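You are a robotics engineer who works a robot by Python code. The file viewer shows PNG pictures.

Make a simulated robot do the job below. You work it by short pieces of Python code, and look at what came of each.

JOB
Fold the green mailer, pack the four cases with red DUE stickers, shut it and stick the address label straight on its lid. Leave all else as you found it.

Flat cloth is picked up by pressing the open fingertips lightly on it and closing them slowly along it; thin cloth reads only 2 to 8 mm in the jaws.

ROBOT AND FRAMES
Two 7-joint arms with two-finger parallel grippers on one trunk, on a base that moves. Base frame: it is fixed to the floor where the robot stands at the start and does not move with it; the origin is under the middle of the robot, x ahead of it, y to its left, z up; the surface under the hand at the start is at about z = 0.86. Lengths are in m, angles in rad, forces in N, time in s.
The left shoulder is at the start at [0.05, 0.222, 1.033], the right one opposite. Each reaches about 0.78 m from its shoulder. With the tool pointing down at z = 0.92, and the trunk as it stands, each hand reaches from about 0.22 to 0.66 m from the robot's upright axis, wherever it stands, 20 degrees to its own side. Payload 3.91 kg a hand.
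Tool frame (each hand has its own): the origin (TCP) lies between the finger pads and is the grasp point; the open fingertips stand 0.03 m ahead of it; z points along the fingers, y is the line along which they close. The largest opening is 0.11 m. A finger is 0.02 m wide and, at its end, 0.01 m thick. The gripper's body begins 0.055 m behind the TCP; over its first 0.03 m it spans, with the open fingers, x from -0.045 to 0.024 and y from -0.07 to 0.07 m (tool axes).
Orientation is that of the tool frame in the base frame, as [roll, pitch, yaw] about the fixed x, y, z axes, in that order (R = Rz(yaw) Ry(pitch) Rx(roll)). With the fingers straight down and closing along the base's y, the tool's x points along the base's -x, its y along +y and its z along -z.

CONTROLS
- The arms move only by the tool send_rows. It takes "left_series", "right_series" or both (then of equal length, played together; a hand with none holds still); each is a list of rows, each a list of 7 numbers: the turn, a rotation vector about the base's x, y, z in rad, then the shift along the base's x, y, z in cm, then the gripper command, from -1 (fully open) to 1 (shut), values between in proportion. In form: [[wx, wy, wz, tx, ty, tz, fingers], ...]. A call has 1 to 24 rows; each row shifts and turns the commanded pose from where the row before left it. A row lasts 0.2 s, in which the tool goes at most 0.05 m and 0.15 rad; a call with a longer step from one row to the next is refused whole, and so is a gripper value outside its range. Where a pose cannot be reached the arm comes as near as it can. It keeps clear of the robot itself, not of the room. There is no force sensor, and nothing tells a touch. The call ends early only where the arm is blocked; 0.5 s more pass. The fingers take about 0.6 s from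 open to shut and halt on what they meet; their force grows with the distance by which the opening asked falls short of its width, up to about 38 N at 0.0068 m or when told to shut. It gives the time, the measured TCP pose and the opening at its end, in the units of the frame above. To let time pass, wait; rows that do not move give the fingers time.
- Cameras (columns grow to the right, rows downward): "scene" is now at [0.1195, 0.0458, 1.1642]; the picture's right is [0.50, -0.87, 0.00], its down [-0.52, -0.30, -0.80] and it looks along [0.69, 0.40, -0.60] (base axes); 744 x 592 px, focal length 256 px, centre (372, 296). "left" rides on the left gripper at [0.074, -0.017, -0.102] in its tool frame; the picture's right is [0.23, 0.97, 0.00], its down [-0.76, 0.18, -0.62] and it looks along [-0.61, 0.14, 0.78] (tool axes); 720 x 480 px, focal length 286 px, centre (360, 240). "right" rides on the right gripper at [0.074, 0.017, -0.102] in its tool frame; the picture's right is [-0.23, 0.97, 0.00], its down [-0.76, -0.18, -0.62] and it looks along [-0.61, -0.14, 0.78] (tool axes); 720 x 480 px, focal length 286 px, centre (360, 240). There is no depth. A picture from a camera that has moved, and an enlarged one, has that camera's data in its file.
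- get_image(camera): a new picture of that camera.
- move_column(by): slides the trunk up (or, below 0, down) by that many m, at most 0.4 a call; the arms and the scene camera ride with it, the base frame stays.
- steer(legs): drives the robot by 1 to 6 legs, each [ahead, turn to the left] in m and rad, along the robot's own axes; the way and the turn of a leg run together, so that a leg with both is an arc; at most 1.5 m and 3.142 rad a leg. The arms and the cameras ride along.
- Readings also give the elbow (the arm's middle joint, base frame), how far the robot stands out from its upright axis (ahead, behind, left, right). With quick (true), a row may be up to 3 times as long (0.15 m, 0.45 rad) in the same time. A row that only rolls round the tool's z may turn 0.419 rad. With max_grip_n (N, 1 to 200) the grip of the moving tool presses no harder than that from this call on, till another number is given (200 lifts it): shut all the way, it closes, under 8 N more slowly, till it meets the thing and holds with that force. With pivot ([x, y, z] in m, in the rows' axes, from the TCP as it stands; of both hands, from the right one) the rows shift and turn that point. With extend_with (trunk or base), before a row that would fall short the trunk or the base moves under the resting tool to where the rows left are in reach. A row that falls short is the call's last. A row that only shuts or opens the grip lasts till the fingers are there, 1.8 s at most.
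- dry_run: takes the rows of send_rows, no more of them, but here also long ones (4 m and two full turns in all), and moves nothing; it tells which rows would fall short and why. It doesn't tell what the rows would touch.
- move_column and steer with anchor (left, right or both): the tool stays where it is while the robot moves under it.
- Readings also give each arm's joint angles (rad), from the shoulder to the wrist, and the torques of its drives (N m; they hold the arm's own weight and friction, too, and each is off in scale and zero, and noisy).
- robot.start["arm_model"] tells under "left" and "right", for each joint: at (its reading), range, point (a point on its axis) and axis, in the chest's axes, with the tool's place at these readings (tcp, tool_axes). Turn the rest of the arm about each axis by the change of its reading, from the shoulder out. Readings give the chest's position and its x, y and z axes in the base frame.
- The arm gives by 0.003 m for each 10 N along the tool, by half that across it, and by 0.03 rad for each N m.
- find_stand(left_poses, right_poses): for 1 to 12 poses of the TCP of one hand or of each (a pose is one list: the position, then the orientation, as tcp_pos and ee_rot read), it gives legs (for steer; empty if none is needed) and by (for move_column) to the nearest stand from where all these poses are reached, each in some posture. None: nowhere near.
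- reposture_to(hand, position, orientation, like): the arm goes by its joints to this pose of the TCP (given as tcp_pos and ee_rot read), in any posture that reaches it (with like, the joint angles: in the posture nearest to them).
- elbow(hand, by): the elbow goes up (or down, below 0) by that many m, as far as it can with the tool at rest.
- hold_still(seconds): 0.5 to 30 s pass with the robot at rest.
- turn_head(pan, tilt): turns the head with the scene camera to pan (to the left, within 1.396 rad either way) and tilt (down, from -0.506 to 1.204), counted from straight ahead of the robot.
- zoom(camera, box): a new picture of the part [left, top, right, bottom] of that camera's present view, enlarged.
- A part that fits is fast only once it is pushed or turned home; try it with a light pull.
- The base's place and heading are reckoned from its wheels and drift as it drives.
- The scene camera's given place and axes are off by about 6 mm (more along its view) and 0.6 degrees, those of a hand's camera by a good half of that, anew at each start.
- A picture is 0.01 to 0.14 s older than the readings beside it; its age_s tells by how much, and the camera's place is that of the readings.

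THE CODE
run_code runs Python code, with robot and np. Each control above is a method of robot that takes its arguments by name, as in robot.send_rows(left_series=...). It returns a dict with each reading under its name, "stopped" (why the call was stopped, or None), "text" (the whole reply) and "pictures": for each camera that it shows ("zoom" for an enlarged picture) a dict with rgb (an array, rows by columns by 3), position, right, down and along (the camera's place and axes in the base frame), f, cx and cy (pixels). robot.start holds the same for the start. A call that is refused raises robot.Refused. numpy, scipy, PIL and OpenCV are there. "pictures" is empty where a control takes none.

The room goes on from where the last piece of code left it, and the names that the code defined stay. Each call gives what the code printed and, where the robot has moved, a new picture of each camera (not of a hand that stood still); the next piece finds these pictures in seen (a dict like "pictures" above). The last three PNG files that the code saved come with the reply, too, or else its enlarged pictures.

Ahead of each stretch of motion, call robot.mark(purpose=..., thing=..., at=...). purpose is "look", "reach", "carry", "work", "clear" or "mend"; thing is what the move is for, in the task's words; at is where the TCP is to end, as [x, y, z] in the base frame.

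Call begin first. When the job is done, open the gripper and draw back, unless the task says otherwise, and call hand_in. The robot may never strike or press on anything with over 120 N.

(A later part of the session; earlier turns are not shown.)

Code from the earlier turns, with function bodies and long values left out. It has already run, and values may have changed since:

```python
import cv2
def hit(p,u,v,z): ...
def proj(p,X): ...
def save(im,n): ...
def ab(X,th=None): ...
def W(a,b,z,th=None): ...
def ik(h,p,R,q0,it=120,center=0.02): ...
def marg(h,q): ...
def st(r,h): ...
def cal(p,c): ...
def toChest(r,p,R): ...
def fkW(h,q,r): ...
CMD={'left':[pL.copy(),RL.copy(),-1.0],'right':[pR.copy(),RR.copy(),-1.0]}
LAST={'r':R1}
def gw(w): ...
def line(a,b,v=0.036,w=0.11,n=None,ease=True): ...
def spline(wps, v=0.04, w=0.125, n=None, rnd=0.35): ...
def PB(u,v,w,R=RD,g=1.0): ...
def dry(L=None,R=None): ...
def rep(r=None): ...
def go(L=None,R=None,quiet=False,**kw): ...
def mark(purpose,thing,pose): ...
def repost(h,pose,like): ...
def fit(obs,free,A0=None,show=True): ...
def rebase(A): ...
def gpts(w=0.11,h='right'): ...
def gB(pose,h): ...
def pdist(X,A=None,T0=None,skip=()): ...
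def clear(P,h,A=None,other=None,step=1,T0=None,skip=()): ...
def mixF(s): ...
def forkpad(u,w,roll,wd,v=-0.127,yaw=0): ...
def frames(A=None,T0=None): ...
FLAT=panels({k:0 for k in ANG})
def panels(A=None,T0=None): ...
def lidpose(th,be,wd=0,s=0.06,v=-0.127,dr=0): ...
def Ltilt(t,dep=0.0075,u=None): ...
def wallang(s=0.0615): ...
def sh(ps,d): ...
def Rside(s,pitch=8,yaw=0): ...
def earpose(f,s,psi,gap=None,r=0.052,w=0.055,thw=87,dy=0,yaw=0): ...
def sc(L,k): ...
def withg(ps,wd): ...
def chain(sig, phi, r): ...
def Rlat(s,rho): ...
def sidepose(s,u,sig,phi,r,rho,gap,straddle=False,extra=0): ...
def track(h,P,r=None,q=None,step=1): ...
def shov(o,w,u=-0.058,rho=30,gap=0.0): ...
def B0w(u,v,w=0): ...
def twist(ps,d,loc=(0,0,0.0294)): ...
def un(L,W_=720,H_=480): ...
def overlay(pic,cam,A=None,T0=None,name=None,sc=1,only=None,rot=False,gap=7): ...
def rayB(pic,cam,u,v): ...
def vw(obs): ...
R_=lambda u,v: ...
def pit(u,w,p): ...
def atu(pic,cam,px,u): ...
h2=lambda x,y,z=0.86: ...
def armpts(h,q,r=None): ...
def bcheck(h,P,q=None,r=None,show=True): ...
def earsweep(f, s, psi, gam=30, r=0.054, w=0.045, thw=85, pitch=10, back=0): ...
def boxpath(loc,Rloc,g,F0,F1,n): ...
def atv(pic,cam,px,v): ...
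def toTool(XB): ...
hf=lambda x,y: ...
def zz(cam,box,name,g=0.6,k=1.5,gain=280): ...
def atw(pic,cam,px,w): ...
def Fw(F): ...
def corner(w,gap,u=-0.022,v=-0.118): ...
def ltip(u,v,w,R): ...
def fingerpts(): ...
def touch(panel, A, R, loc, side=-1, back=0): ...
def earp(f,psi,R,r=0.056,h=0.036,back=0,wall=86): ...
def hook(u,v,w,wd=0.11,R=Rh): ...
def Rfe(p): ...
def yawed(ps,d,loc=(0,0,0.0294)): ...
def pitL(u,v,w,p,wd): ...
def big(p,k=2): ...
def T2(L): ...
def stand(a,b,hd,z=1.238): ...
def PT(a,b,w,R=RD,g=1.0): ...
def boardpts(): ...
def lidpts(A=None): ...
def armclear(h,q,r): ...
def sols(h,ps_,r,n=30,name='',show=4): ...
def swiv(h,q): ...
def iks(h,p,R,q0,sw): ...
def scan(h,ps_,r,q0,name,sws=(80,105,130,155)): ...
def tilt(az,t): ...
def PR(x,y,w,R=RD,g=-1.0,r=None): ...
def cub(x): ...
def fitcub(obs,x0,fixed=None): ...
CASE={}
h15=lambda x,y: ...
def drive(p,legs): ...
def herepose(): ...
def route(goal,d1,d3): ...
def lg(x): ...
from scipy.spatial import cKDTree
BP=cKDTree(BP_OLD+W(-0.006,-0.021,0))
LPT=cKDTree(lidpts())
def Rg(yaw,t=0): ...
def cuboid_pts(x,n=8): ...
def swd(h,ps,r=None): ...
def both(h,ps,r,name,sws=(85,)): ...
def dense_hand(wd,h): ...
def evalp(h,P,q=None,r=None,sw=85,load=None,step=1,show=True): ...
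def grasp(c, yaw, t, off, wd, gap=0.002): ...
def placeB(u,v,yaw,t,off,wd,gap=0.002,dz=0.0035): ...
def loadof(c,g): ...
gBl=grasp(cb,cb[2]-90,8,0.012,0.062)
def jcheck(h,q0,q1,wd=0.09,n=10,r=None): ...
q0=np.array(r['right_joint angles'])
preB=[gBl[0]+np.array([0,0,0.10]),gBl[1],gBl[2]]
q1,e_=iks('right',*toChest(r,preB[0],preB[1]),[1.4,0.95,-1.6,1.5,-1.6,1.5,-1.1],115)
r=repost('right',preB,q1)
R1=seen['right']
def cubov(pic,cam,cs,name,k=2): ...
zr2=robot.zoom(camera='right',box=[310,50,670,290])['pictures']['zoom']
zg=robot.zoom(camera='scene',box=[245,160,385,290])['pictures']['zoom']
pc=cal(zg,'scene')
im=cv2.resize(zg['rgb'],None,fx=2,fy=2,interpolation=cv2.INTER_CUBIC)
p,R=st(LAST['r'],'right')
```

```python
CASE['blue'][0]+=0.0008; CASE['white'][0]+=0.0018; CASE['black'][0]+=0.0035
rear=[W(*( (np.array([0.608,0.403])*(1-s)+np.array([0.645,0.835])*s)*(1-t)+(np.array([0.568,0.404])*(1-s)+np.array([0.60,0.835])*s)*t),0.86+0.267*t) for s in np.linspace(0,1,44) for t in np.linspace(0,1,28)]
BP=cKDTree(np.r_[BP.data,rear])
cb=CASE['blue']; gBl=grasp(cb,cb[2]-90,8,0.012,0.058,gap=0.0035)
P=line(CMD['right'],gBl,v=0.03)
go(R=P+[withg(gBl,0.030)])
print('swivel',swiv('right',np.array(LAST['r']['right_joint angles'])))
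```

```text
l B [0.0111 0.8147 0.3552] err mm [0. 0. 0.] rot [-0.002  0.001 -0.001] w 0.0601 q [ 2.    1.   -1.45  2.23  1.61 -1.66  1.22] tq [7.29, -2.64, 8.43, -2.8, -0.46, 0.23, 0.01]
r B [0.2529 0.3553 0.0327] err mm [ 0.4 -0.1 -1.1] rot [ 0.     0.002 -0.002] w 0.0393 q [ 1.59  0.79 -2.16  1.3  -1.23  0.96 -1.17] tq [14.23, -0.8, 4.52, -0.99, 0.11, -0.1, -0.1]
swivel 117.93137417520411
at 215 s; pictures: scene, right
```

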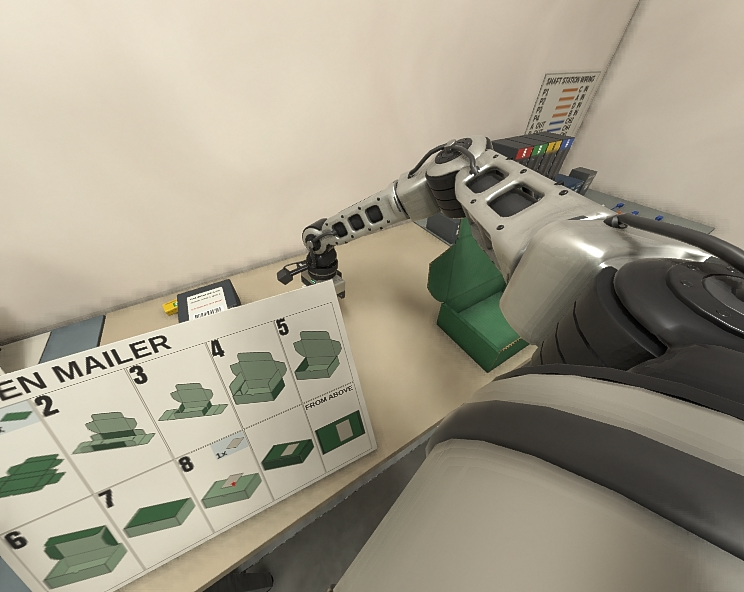

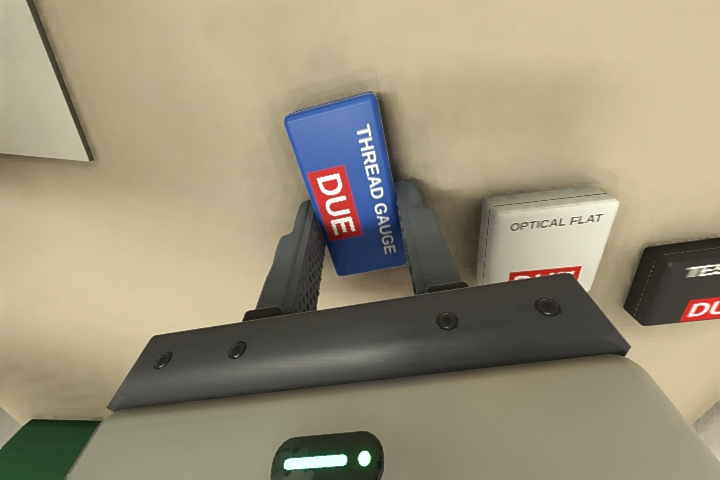

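```python
def evalm(h,P,q=None,r=None,load=None,step=2,center=0.0,show=True):
    r=r or LAST['r']; q=np.array(r[h+'_joint angles']) if q is None else np.array(q); out=[]
    for i,ps in enumerate(P):
        q,e,er=ik(h,*toChest(r,ps[0],ps[1]),q,it=40,center=center); L=dense_hand(0.055*(1-ps[2]),h)
        if load is not None: L=np.r_[L,load]
        X=L@ps[1].T+ps[0]; o=(marg(h,q),e,BP.query(X)[0].min(),LPT.query(X)[0].min(),*armclear(h,q,r)); out.append(o)
        if show and(i%step==0 or i==len(P)-1): print('%2d'%i,np.round(ab(ps[0])-[0,0,.86],3),np.round(q,2),'sw %d m %.2f e %.3f | hand brd %.3f lid %.3f | arm %.3f %.3f'%(swiv(h,q),*o))
    out=np.array(out); print('n',len(P),'min marg %.2f maxerr %.3f hand brd %.3f lid %.3f arm brd %.3f lid %.3f'%(out[:,0].min(),out[:,1].max(),*out[:,2:].min(0)))
    return q
g=CMD['right'][2]; pBl=placeB(-0.011,-0.066,-180,8,0.012,0.030,gap=0.0035)
up=lambda ps,d:[ps[0]+np.array([0,0,d]),ps[1],ps[2]]
P2=spline([CMD['right'],up(CMD['right'],0.05),PT(0.71,0.31,0.21,Rg(-115,-6),g),PT(0.59,0.225,0.275,Rg(-152,-10),g),PB(-0.04,0.07,0.25,Rg(-176,-12),g),PB(-0.032,-0.055,0.16,Rg(-180,-8),g),up(pBl,0.075)],w=0.13)
q=evalm('right',P2+line(P2[-1],pBl,v=0.025),load=loadof(cb,gBl))
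d=dry(R=P2)
```

```text
0 [0.75  0.375 0.061] [ 1.66  0.82 -2.16  1.35 -1.23  1.02 -1.14] sw 116 m 0.41 e 0.000 | hand brd 0.092 lid 0.150 | arm 0.106 0.070
 2 [0.743 0.362 0.108] [ 1.8   0.91 -2.18  1.47 -1.25  1.09 -0.98] sw 113 m 0.39 e 0.000 | hand brd 0.093 lid 0.135 | arm 0.118 0.077
 4 [0.729 0.341 0.149] [ 1.94  1.01 -2.21  1.59 -1.29  1.16 -0.73] sw 110 m 0.36 e 0.000 | hand brd 0.092 lid 0.120 | arm 0.132 0.083
 6 [0.715 0.318 0.194] [ 2.09  1.11 -2.22  1.69 -1.31  1.27 -0.48] sw 106 m 0.34 e 0.000 | hand brd 0.095 lid 0.122 | arm 0.152 0.094
 8 [0.681 0.289 0.226] [ 2.26  1.29 -2.24  1.85 -1.38  1.4  -0.22] sw 98 m 0.32 e 0.000 | hand brd 0.087 lid 0.102 | arm 0.166 0.098
10 [0.634 0.256 0.251] [ 2.42  1.54 -2.21  2.04 -1.46  1.6   0.04] sw 84 m 0.36 e 0.000 | hand brd 0.099 lid 0.052 | arm 0.187 0.103
12 [0.585 0.219 0.272] [ 2.53  1.78 -2.08  2.17 -1.51  1.86  0.24] sw 68 m 0.15 e 0.000 | hand brd 0.132 lid 0.039 | arm 0.223 0.119
14 [0.532 0.163 0.264] [ 2.39  2.06 -1.8   2.26 -1.57  2.01  0.2 ] sw 57 m 0.00 e 0.000 | hand brd 0.184 lid 0.026 | arm 0.249 0.136
16 [0.481 0.108 0.254] [ 2.2   2.29 -1.56  2.26 -1.6   2.01  0.08] sw 55 m 0.00 e 0.000 | hand brd 0.245 lid 0.054 | arm 0.249 0.161
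18 [0.463 0.049 0.223] [ 2.18  2.4  -1.58  2.12 -1.74  1.96 -0.11] sw 56 m 0.05 e 0.000 | hand brd 0.300 lid 0.064 | arm 0.249 0.155
20 [ 0.467 -0.005  0.184] [ 2.16  2.39 -1.67  1.91 -1.84  1.85 -0.27] sw 59 m 0.16 e 0.000 | hand brd 0.347 lid 0.045 | arm 0.249 0.128
22 [ 0.472 -0.043  0.139] [ 2.18  2.37 -1.79  1.72 -1.91  1.72 -0.38] sw 63 m 0.20 e 0.000 | hand brd 0.382 lid 0.034 | arm 0.249 0.107
24 [ 0.475 -0.049  0.09 ] [ 2.22  2.39 -1.92  1.65 -1.96  1.59 -0.43] sw 66 m 0.18 e 0.000 | hand brd 0.389 lid 0.026 | arm 0.249 0.099
26 [ 0.475 -0.049  0.038] [ 2.27  2.42 -2.06  1.58 -2.01  1.46 -0.46] sw 68 m 0.15 e 0.000 | hand brd 0.389 lid 0.010 | arm 0.249 0.093
n 27 min marg 0.00 maxerr 0.000 hand brd 0.087 lid 0.010 arm brd 0.106 lid 0.070
every row is in reach
at 215 s; pictures: scene
```

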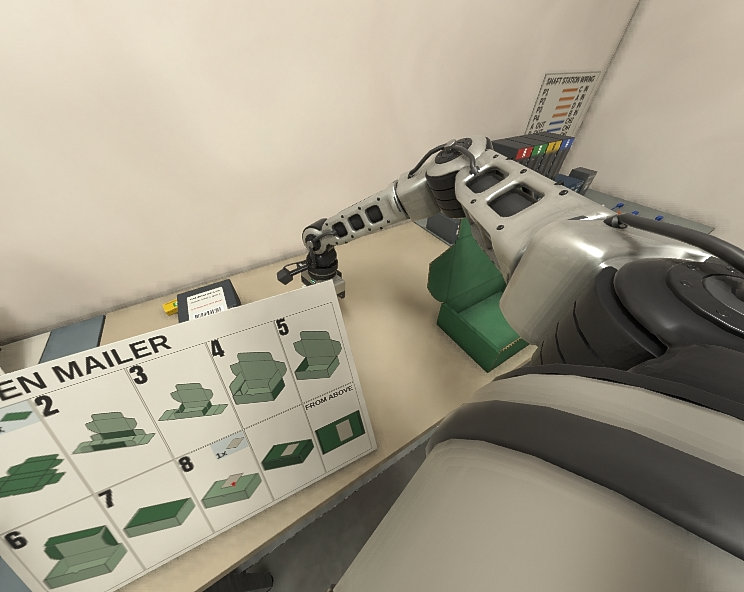

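```python
P2=spline([CMD['right'],up(CMD['right'],0.05),PT(0.71,0.31,0.21,Rg(-115,-6),g),PT(0.585,0.235,0.275,Rg(-152,-12),g),PB(-0.045,0.085,0.25,Rg(-176,-14),g),PB(-0.034,-0.055,0.16,Rg(-180,-8),g),up(pBl,0.075)],w=0.13)
q=evalm('right',P2,load=loadof(cb,gBl),show=False)
mark('carry','blue case with DUE sticker',pBl)
go(R=P2); print('swivel',swiv('right',np.array(LAST['r']['right_joint angles'])))
R2=robot.get_image(camera='right')['pictures']['right']; overlay(R2,'right',name='ov.png',sc=2,only=['base','front','iL','iR','tL','tR'])
```

```text
n 24 min marg 0.00 maxerr 0.000 hand brd 0.085 lid 0.028 arm brd 0.106 lid 0.070
l B [0.0112 0.8146 0.3553] err mm [ 0.1 -0.1  0.1] rot [-0.     0.001 -0.001] w 0.0601 q [ 2.01  1.   -1.45  2.22  1.62 -1.66  1.22] tq [6.85, -2.44, 8.3, -2.67, -0.49, 0.24, 0.03]
r B [-0.0262 -0.0676  0.1125] err mm [ 0.9 -1.6 -0. ] rot [-0.001  0.006 -0.001] w 0.0393 q [ 1.84  2.29 -1.84  1.66 -1.71  1.4  -0.35] tq [-1.95, -3.85, 6.25, 1.63, 0.06, -0.14, -0.02]
swivel 85.09111698325654
at 220 s; pictures: scene, right, ov.png
```

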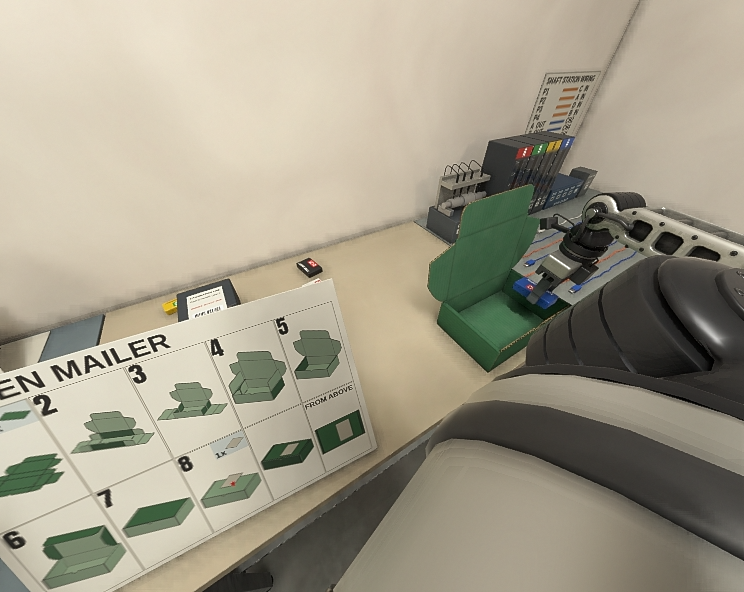

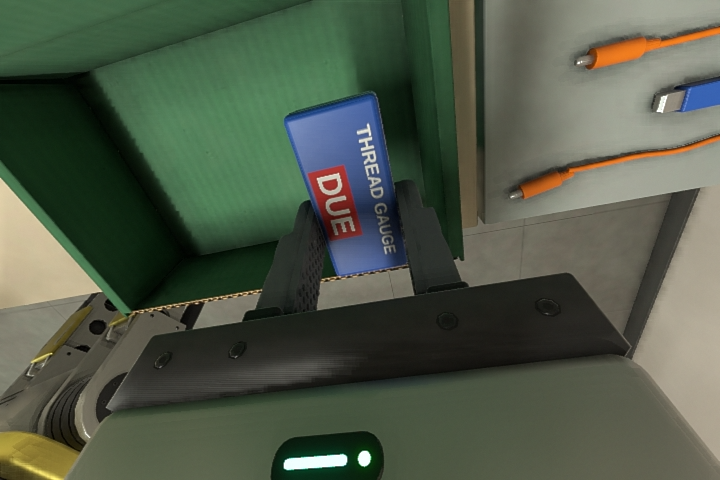

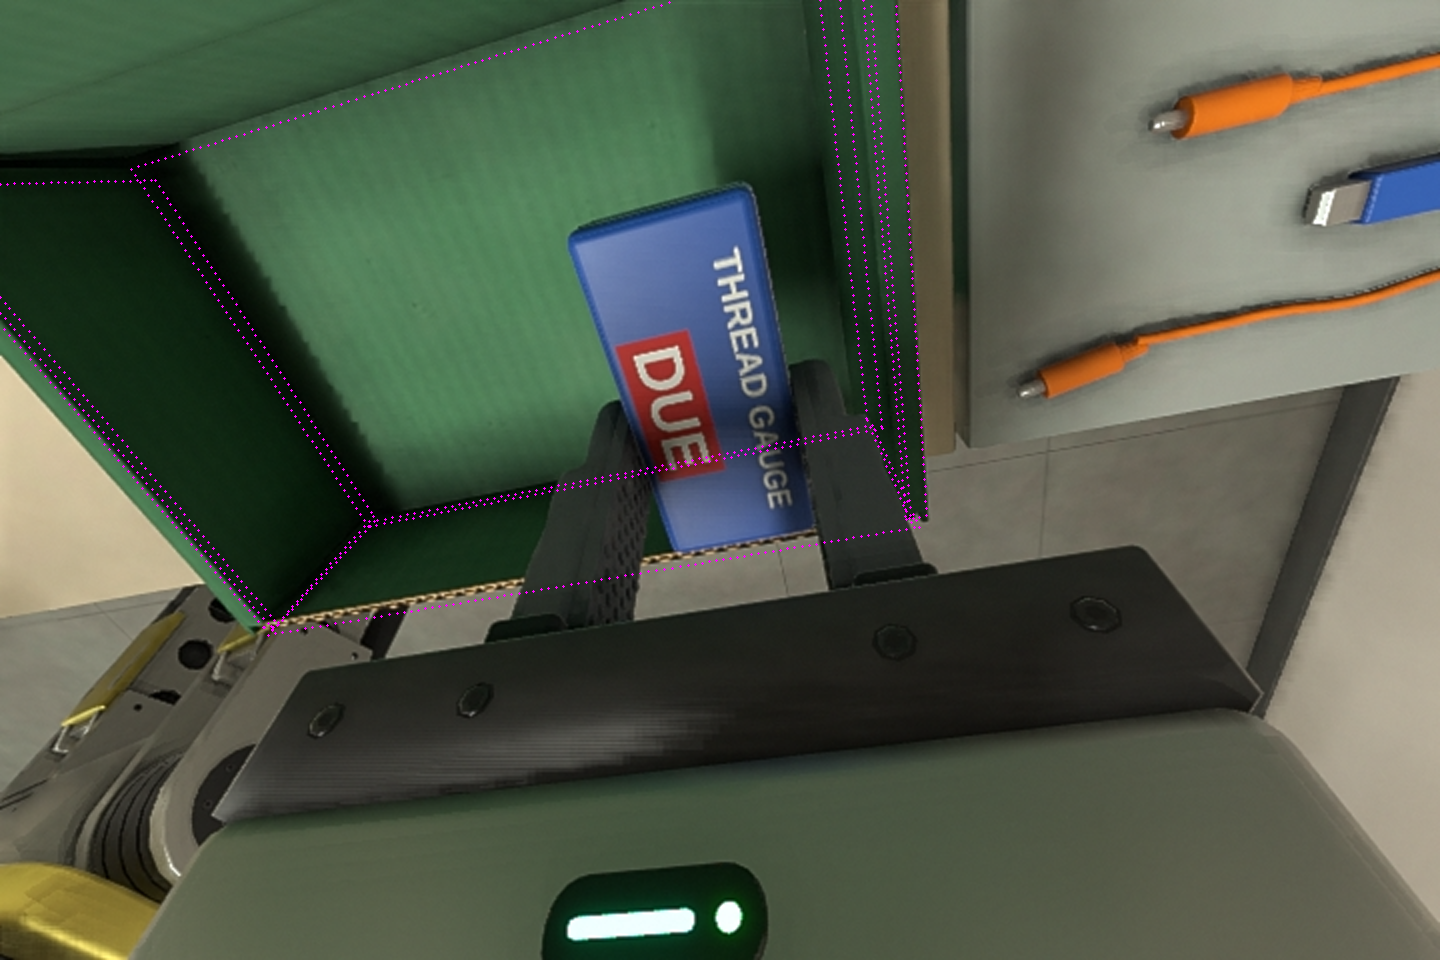

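```python
za=zz('right',[60,200,270,340],'za.png',g=0.45,k=2,gain=290)
zb=zz('right',[330,130,540,270],'zb.png',g=0.45,k=2,gain=290)
zc=zz('right',[0,0,210,140],'zc.png',g=0.4,k=2,gain=330)
```

```text
at 220 s; pictures: za.png, zb.png, zc.png
```

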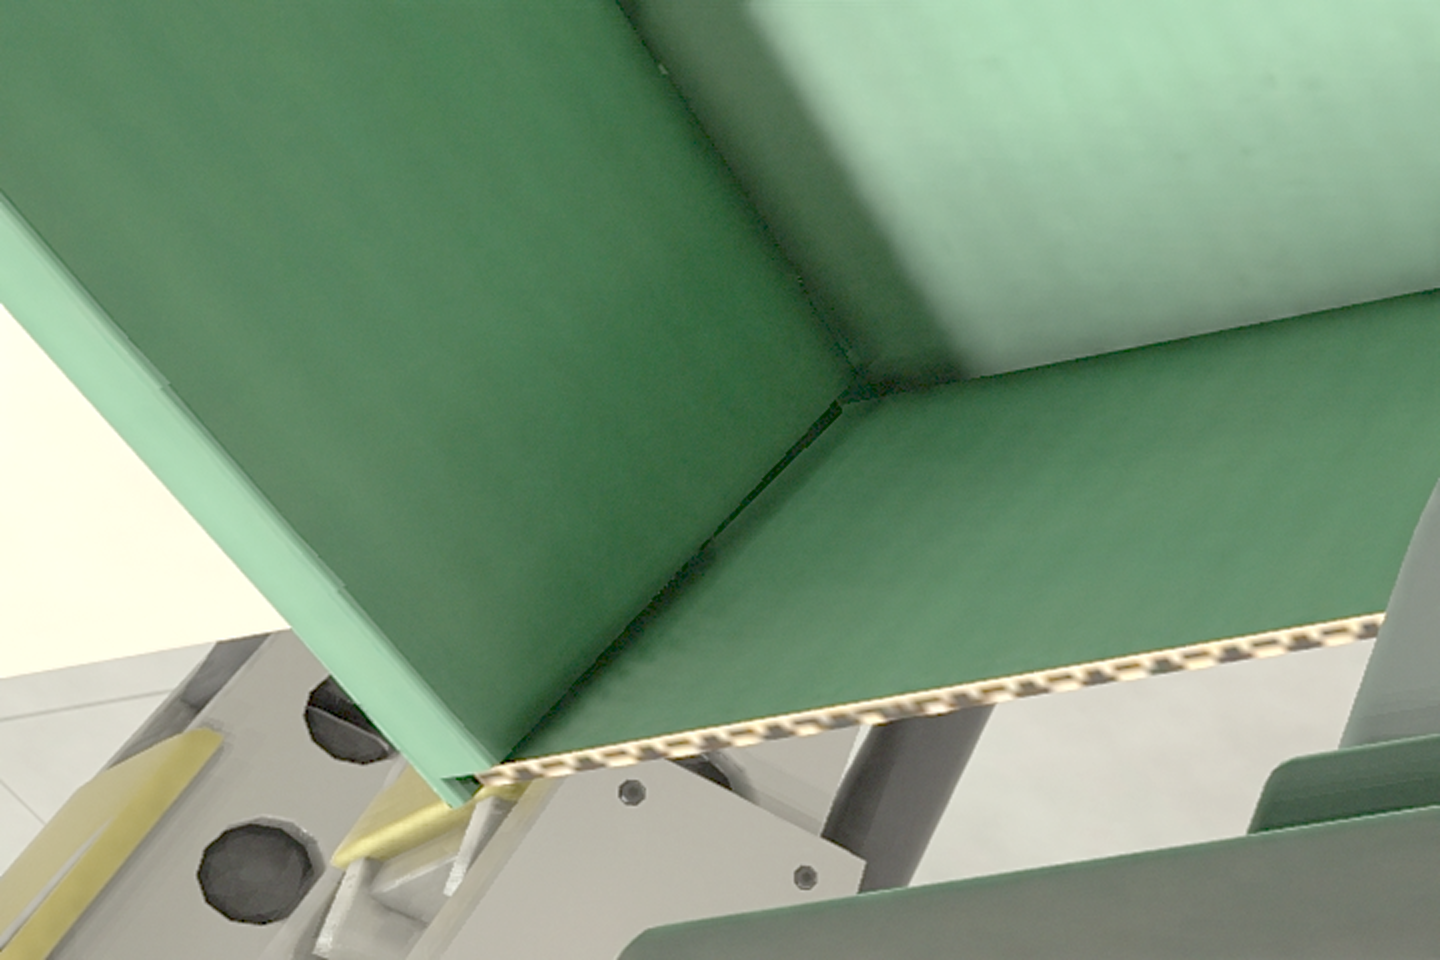

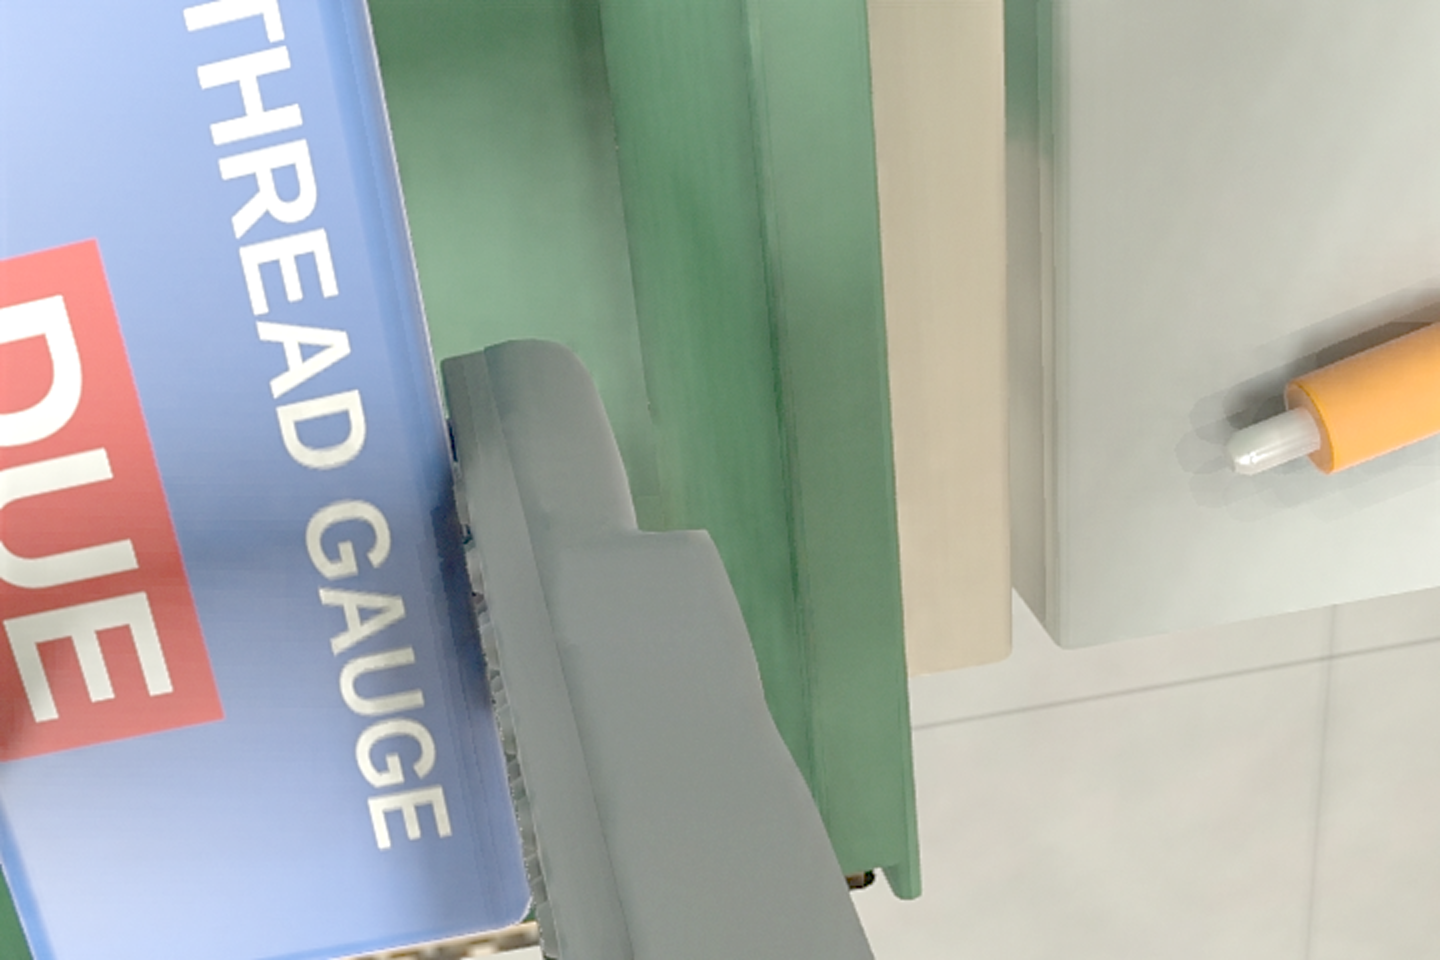

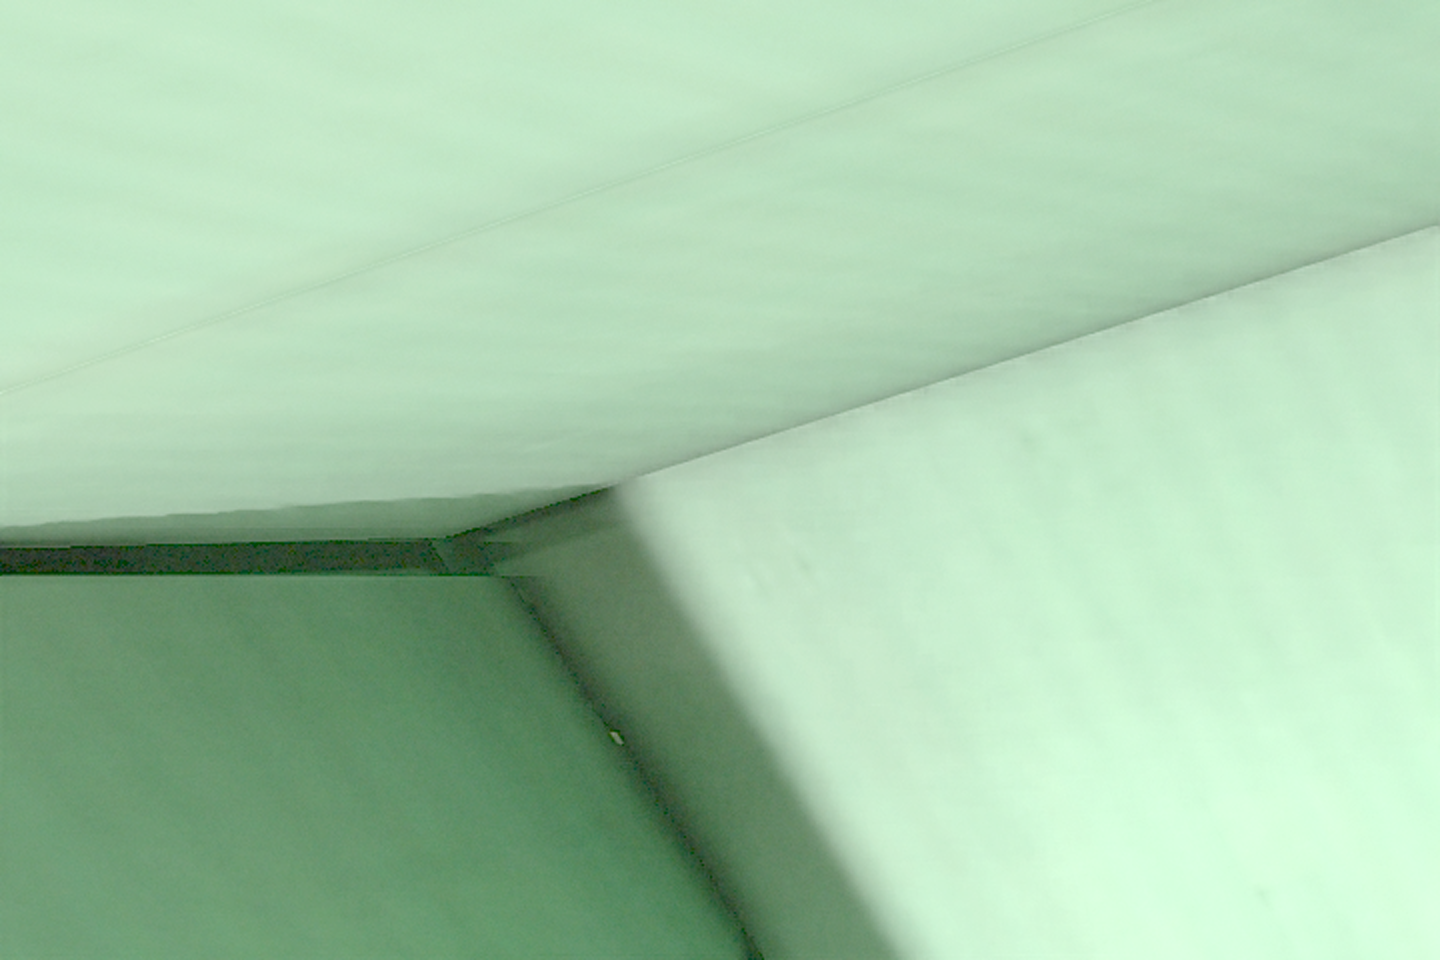

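```python
print(np.round(FLAT['iL'][:,:2],4).tolist(), np.round(FLAT['tL'][:,:2],4).tolist())
for pic,px,w in((za,(457,806),0.0745),(zb,(918,897),0.0745),(za,(862,385),0.003),(zc,(503,575),0.003),(zc,(1440,224),0.003),(za,(1440,288),0.003),(za,(1380,625),0.0755),(za,(500,775),0.0755),(zb,(603,0),0.003),(zb,(748,0),0.075),(zb,(868,0),0.075)):
    print(px,np.round(atw(pic,'right',hf(*px),w),4))
obs=[(za,'right',sc([('sL',(-0.08,0.1965,0.0),(457,806))],2)),(zb,'right',sc([('sR',(-0.08,-0.1965,0.0),(918,897))],2)),(za,'right',sc([('base',(-0.074,0.1147,0.003),(862,385))],2)),(zc,'right',sc([('base',(0.074,0.1147,0.003),(503,575))],2))]
A=fit(obs,['du','dv','yaw']); A2=fit(obs,['du','dv','yaw','dw'])
```

```text
[[-0.076, 0.203], [-0.0735, 0.2745], [0.0735, 0.2745], [0.076, 0.203]] [[-0.076, 0.1965], [-0.076, 0.203], [0.076, 0.203], [0.076, 0.1965]]
(457, 806) [-0.0778  0.1271  0.0745]
(918, 897) [-0.0773 -0.1231  0.0745]
(862, 385) [-0.0717  0.1174  0.003 ]
(503, 575) [0.0773 0.1177 0.003 ]
(1440, 224) [0.0817 0.0088 0.003 ]
(1440, 288) [-0.074   0.0314  0.003 ]
(1380, 625) [-0.0736  0.0144  0.0755]
(500, 775) [-0.0738  0.1179  0.0755]
(603, 0) [-0.0067 -0.1132  0.003 ]
(748, 0) [ 0.0056 -0.1147  0.075 ]
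(868, 0) [ 0.0037 -0.1231  0.075 ]
{'du': 3.0, 'dv': 2.4, 'yaw': 0.1} res mm [0.6 0.5 0.5 1. ]
{'du': 3.1, 'dv': 2.1, 'yaw': 0.1, 'dw': 0.7} res mm [0.7 0.3 0.2 0.5]
at 220 s; pictures: none, as the robot has not moved
```

```python
rebase(A); LPT=cKDTree(lidpts())
pBl=placeB(-0.011,-0.067,-180,8,0.012,0.030,gap=0.0035,dz=0.0027)
P=line(CMD['right'],pBl,v=0.022)
clear([pBl,withg(pBl,0.052)],'right',skip=('base',))
go(R=P,quiet=True); rep()
mark('clear','blue case with DUE sticker',up(pBl,0.08))
go(R=[withg(pBl,0.052)])
```

```text
0 [-0.027 -0.067  0.037] minw 0.006 (0.009, 'front', array([-0.079, -0.045,  0.085])) 
1 [-0.027 -0.067  0.037] minw 0.006 (0.002, 'tR', array([-0.043, -0.115,  0.077])) 
l B [0.0099 0.8121 0.3552] err mm [-0.  -0.1  0. ] rot [-0.     0.001 -0.001] w 0.0601 q [ 2.01  1.   -1.45  2.22  1.62 -1.66  1.22] tq [7.11, -2.2, 8.4, -2.78, -0.5, 0.22, 0.04]
r B [-0.0256 -0.0672  0.0363] err mm [ 1.5 -0.2 -0.4] rot [-0.003  0.004 -0.003] w 0.0393 q [ 1.93  2.26 -2.11  1.57 -1.76  1.19 -0.36] tq [-1.57, -5.03, 5.75, 1.22, 0.14, -0.21, -0.16]
l B [0.0099 0.8122 0.3551] err mm [ 0.   0.  -0.1] rot [0.001 0.001 0.001] w 0.0601 q [ 2.01  1.   -1.45  2.22  1.62 -1.66  1.22] tq [7.2, -2.59, 8.45, -2.88, -0.42, 0.22, 0.01]
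r B [-0.0255 -0.0672  0.0363] err mm [ 1.6 -0.2 -0.4] rot [-0.003  0.004 -0.003] w 0.0523 q [ 1.93  2.26 -2.11  1.57 -1.76  1.19 -0.36] tq [-2.0, -5.35, 5.61, 1.22, 0.06, -0.12, -0.12]
at 222 s; pictures: scene, right
```

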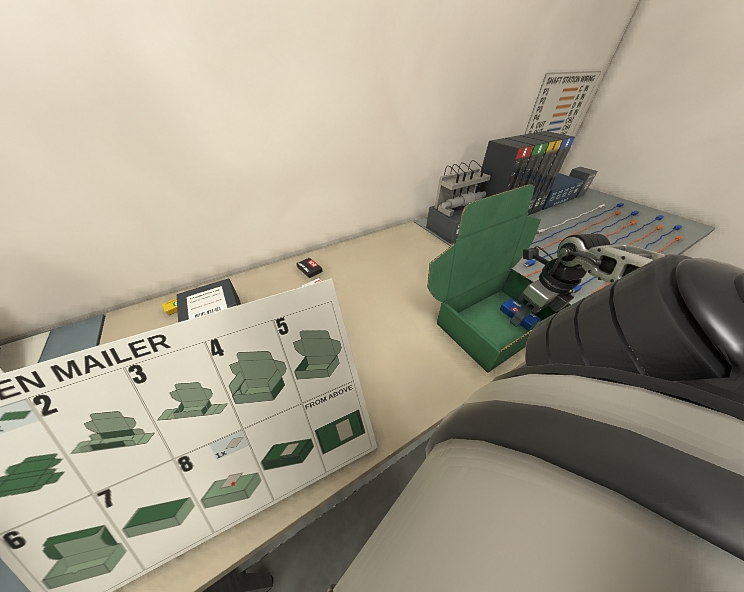

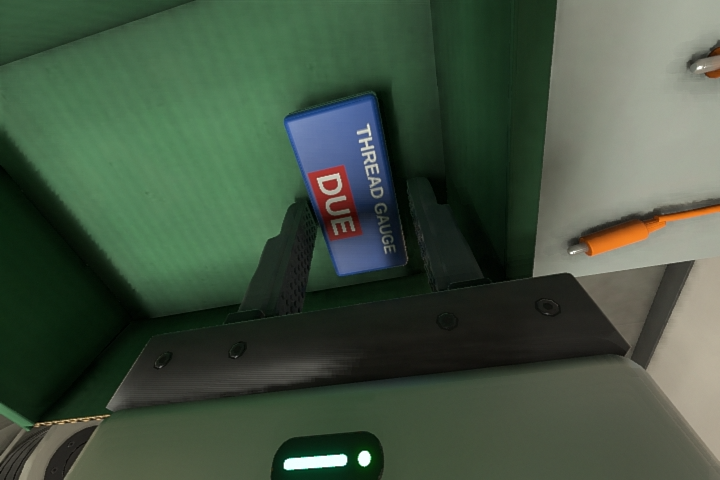

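```python
ck=CASE['black']
for t,off in((27,0.016),(29,0.014),(29,0.018),(31,0.012)):
    gK=grasp(ck,ck[2]-180,t,off,0.07,gap=0.002); pK=placeB(0.036,0.0,-180,t,off,0.06,gap=0.002,dz=0.003)
    print(t,off,'d %.3f'%swd('right',gK),pdist(gB(pK,'right'),skip=('base',)))
gK=grasp(ck,ck[2]-180,28,0.016,0.072,gap=0.002)
preK=[gK[0]-gK[1][:,2]*0.05+np.array([0,0,0.04]),gK[1],gK[2]]
g0=CMD['right'][2]; g=gw(0.06)
P3=spline([CMD['right'],up(CMD['right'],0.075),PB(-0.036,-0.04,0.17,Rg(-180,-10),g0),PB(-0.048,0.085,0.25,Rg(-178,-15),g),PT(0.585,0.24,0.275,Rg(-172,-15),g),PT(0.74,0.30,0.25,Rg(-170,-22),gK[2]),preK],w=0.13)
q=evalm('right',P3+line(P3[-1],gK,v=0.025))
q=evalp('right',P3+line(P3[-1],gK,v=0.025),step=3)
d=dry(R=P3+[gK])
```

```text
27 0.016 d 0.579 (0.017, 'front', array([-0.072, -0.022,  0.091]))
29 0.014 d 0.576 (0.013, 'front', array([-0.073,  0.022,  0.088]))
29 0.018 d 0.572 (0.013, 'front', array([-0.077, -0.022,  0.088]))
31 0.012 d 0.573 (0.01, 'front', array([-0.073,  0.022,  0.085]))
 0 [ 0.478 -0.048  0.065] [ 1.89  2.28 -2.01  1.62 -1.74  1.26 -0.36] sw 89 m 0.29 e 0.000 | hand brd 0.387 lid 0.016 | arm 0.249 0.096
 2 [ 0.475 -0.041  0.125] [ 1.82  2.31 -1.8   1.72 -1.69  1.4  -0.32] sw 84 m 0.25 e 0.000 | hand brd 0.380 lid 0.033 | arm 0.249 0.106
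 4 [ 0.467 -0.004  0.18 ] [ 1.78  2.39 -1.62  1.92 -1.64  1.53 -0.22] sw 79 m 0.18 e 0.000 | hand brd 0.347 lid 0.052 | arm 0.249 0.134
 6 [0.46  0.057 0.22 ] [ 1.78  2.45 -1.49  2.17 -1.57  1.6  -0.06] sw 76 m 0.11 e 0.000 | hand brd 0.294 lid 0.073 | arm 0.249 0.164
 8 [0.472 0.121 0.253] [ 1.78  2.38 -1.37  2.35 -1.48  1.66  0.18] sw 73 m 0.16 e 0.000 | hand brd 0.235 lid 0.091 | arm 0.249 0.176
10 [0.526 0.178 0.264] [ 1.74  2.09 -1.36  2.37 -1.48  1.64  0.45] sw 76 m 0.14 e 0.000 | hand brd 0.170 lid 0.053 | arm 0.249 0.155
12 [0.582 0.234 0.273] [ 1.7   1.77 -1.35  2.29 -1.52  1.64  0.65] sw 79 m 0.22 e 0.000 | hand brd 0.119 lid 0.039 | arm 0.206 0.146
14 [0.653 0.266 0.264] [ 1.65  1.54 -1.4   2.12 -1.63  1.55  0.69] sw 82 m 0.40 e 0.000 | hand brd 0.091 lid 0.073 | arm 0.177 0.113
16 [0.724 0.294 0.252] [ 1.61  1.34 -1.43  1.9  -1.73  1.44  0.66] sw 84 m 0.56 e 0.000 | hand brd 0.097 lid 0.112 | arm 0.165 0.085
18 [0.784 0.308 0.214] [ 1.54  1.19 -1.48  1.68 -1.81  1.29  0.61] sw 87 m 0.72 e 0.000 | hand brd 0.127 lid 0.147 | arm 0.154 0.057
20 [0.837 0.317 0.172] [ 1.46  1.04 -1.51  1.44 -1.84  1.14  0.54] sw 89 m 0.87 e 0.000 | hand brd 0.168 lid 0.179 | arm 0.148 0.039
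22 [0.884 0.326 0.134] [ 1.4   0.88 -1.52  1.15 -1.83  1.01  0.43] sw 90 m 1.00 e 0.000 | hand brd 0.199 lid 0.213 | arm 0.139 0.040
24 [0.91  0.331 0.1  ] [ 1.34  0.75 -1.51  0.92 -1.8   0.92  0.32] sw 90 m 0.89 e 0.000 | hand brd 0.214 lid 0.218 | arm 0.122 0.052
26 [0.924 0.333 0.05 ] [ 1.25  0.61 -1.49  0.66 -1.74  0.82  0.18] sw 90 m 0.62 e 0.000 | hand brd 0.222 lid 0.220 | arm 0.094 0.052
27 [0.929 0.334 0.033] [ 1.22  0.54 -1.46  0.51 -1.69  0.79  0.08] sw 89 m 0.48 e 0.000 | hand brd 0.224 lid 0.223 | arm 0.075 0.057
n 28 min marg 0.10 maxerr 0.000 hand brd 0.088 lid 0.016 arm brd 0.075 lid 0.038
 0 [ 0.478 -0.048  0.065] [ 1.96  2.3  -2.01  1.62 -1.79  1.31 -0.37] sw 85 m 0.26 e 0.000 | hand brd 0.387 lid 0.016 | arm 0.249 0.096
 3 [ 0.471 -0.027  0.155] [ 1.74  2.34 -1.7   1.81 -1.64  1.43 -0.28] sw 84 m 0.22 e 0.000 | hand brd 0.367 lid 0.043 | arm 0.249 0.119
 6 [0.46  0.057 0.22 ] [ 1.6   2.47 -1.46  2.17 -1.5   1.47 -0.06] sw 84 m 0.10 e 0.000 | hand brd 0.294 lid 0.073 | arm 0.249 0.164
 9 [0.499 0.15  0.259] [ 1.52  2.29 -1.25  2.37 -1.42  1.49  0.3 ] sw 85 m 0.14 e 0.000 | hand brd 0.202 lid 0.080 | arm 0.249 0.163
12 [0.582 0.234 0.273] [ 1.32  1.8  -1.02  2.29 -1.48  1.55  0.64] sw 84 m 0.22 e 0.000 | hand brd 0.119 lid 0.039 | arm 0.206 0.151
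15 [0.689 0.28  0.258] [ 1.8   1.44 -1.6   2.01 -1.67  1.47  0.68] sw 85 m 0.50 e 0.000 | hand brd 0.088 lid 0.087 | arm 0.168 0.101
18 [0.784 0.308 0.214] [ 1.47  1.18 -1.39  1.68 -1.83  1.32  0.6 ] sw 85 m 0.69 e 0.000 | hand brd 0.127 lid 0.147 | arm 0.154 0.053
21 [0.861 0.322 0.152] [ 1.34  0.96 -1.37  1.3  -1.91  1.12  0.47] sw 85 m 0.88 e 0.000 | hand brd 0.186 lid 0.196 | arm 0.143 0.032
24 [0.91  0.331 0.1  ] [ 1.28  0.75 -1.38  0.92 -1.88  0.96  0.31] sw 85 m 0.89 e 0.000 | hand brd 0.214 lid 0.218 | arm 0.120 0.049
27 [0.929 0.334 0.033] [ 1.2   0.53 -1.37  0.51 -1.77  0.81  0.08] sw 84 m 0.48 e 0.000 | hand brd 0.224 lid 0.223 | arm 0.074 0.054
n 28 min marg 0.07 maxerr 0.000 hand brd 0.088 lid 0.016 arm brd 0.074 lid 0.032
every row is in reach
at 222 s; pictures: scene
```

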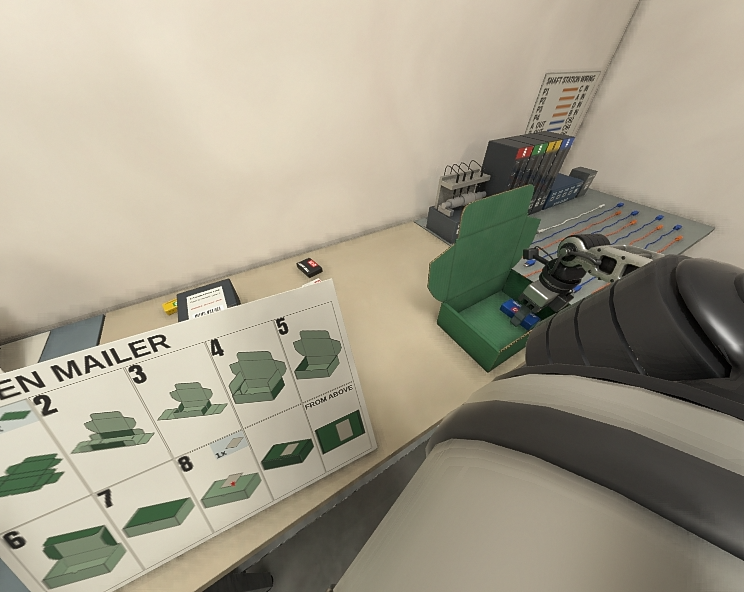

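```python
P3=spline([CMD['right'],up(CMD['right'],0.075),PB(-0.036,-0.04,0.17,Rg(-180,-10),g0),PB(-0.048,0.085,0.25,Rg(-178,-15),g),PT(0.585,0.24,0.28,Rg(-172,-15),g),PT(0.75,0.325,0.27,Rg(-170,-22),gK[2]),PT(0.86,0.335,0.19,Rg(-170,-26),gK[2]),preK],w=0.13,v=0.042)
q=evalp('right',P3,show=False)
go(R=P3[:3],quiet=True) if False else None
mark('reach','black case with DUE sticker',gK)
go(R=P3); print('swivel',swiv('right',np.array(LAST['r']['right_joint angles'])),armclear('right',np.array(LAST['r']['right_joint angles']),LAST['r']))
zr=robot.zoom(camera='right',box=[180,60,540,300])['pictures']['zoom']; cubov(zr,'right',[CASE[n] for n in('white','black')],'ov.png')
```

```text
n 24 min marg 0.08 maxerr 0.000 hand brd 0.090 lid 0.016 arm brd 0.127 lid 0.041
l B [0.0098 0.8122 0.3552] err mm [-0.1  0.   0. ] rot [0.001 0.001 0.001] w 0.0601 q [ 2.    1.   -1.46  2.23  1.61 -1.65  1.22] tq [7.05, -2.3, 8.41, -2.82, -0.45, 0.22, 0.01]
r B [0.4057 0.3067 0.1147] err mm [ 0.8  0.8 -1.9] rot [-0.003  0.001 -0.005] w 0.0726 q [ 1.34  0.78 -1.48  0.97 -1.83  0.96  0.35] tq [16.19, 1.54, 4.66, 0.91, -0.21, -0.55, -0.06]
swivel 89.50998248111964 (np.float64(0.12679113954415022), np.float64(0.0501614801088884))
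at 227 s; pictures: scene, right, ov.png
```

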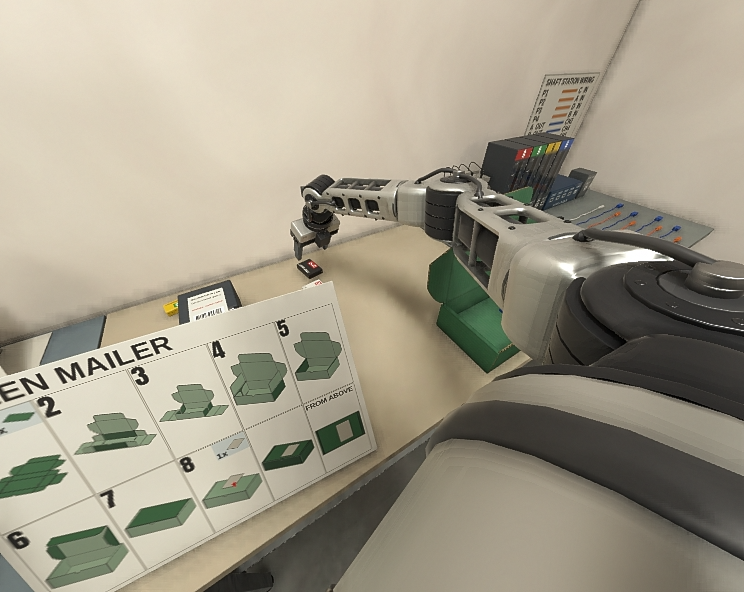

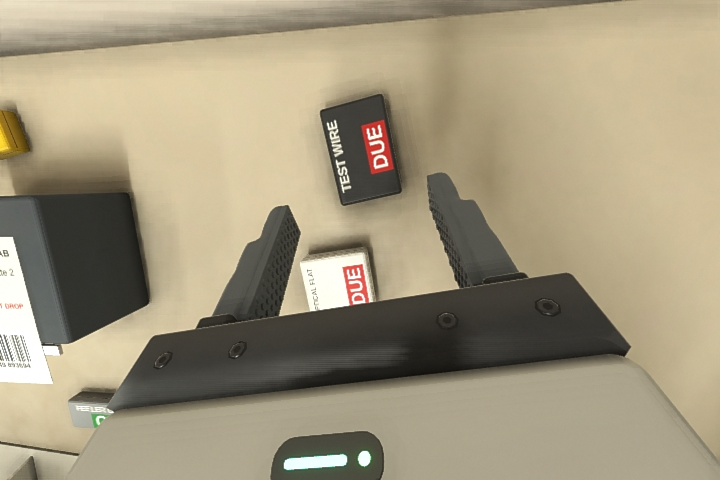

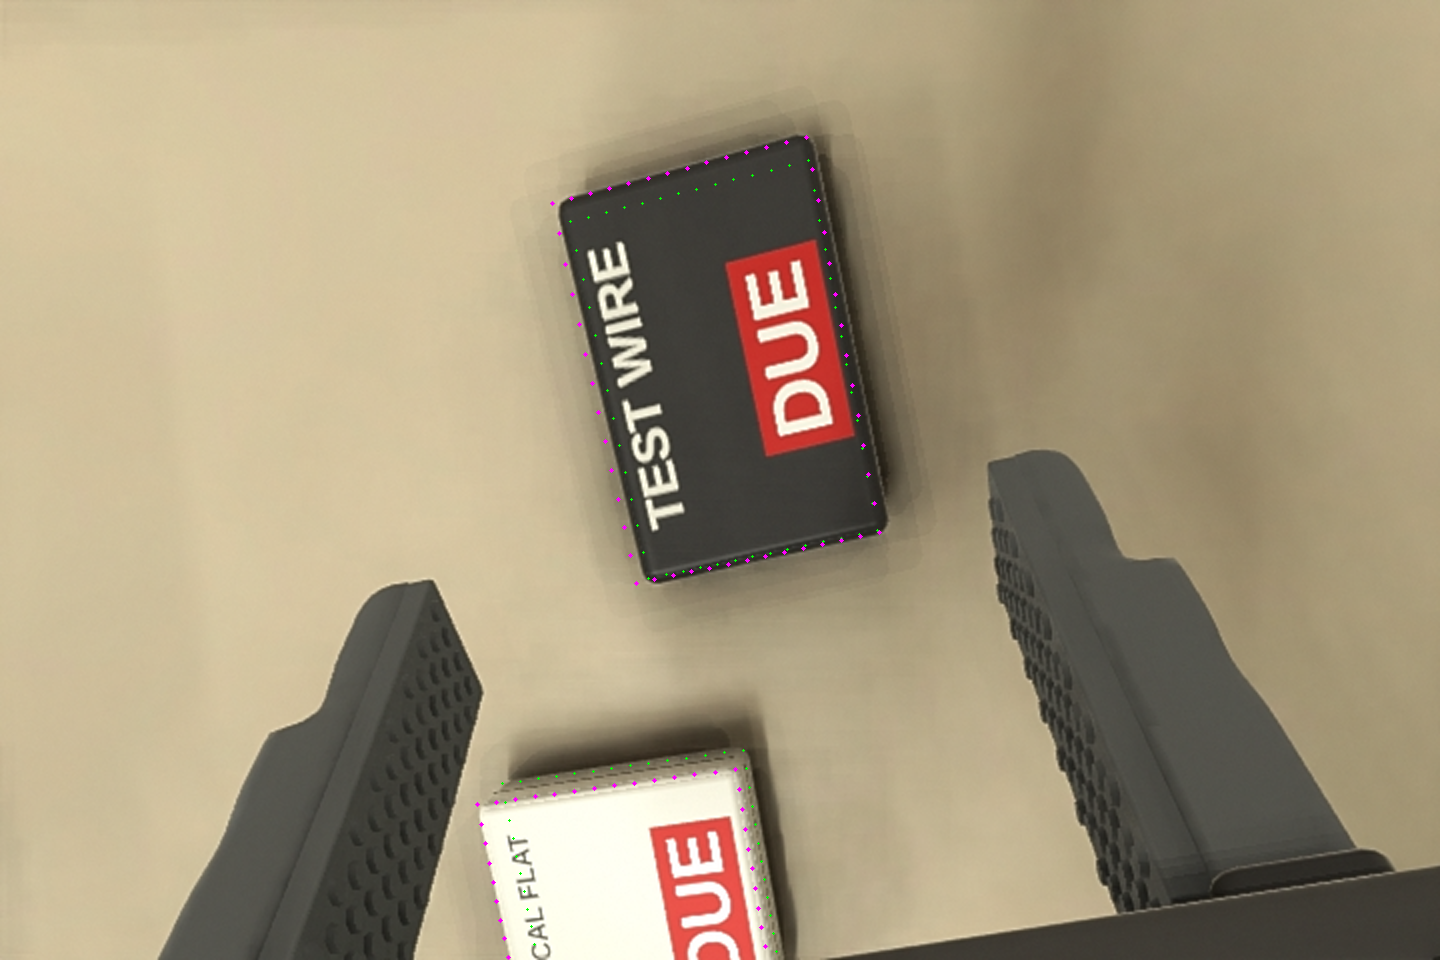

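```python
zl1=zz('right',[0,180,330,400],'zl1.png',g=0.8,k=2,gain=255)
CASE['black'][1]-=0.001; ck=CASE['black']
gK=grasp(ck,ck[2]-180,28,0.016,0.068,gap=0.003)
P=line(CMD['right'],gK,v=0.024)
go(R=P+[withg(gK,0.041)])
```

```text
l B [0.01   0.8121 0.3551] err mm [ 0.1 -0.1 -0.1] rot [ 0.    -0.002 -0.002] w 0.0601 q [ 2.    1.   -1.46  2.23  1.61 -1.65  1.22] tq [7.06, -2.18, 8.46, -2.86, -0.45, 0.21, 0.02]
r B [0.4279 0.3071 0.0339] err mm [-0.1 -1.6  0.4] rot [-0.003  0.002 -0.004] w 0.0492 q [ 1.21  0.52 -1.43  0.48 -1.71  0.79  0.06] tq [17.14, 1.76, 2.67, 0.66, -0.04, -0.52, -0.07]
at 229 s; pictures: scene, right, zl1.png
```

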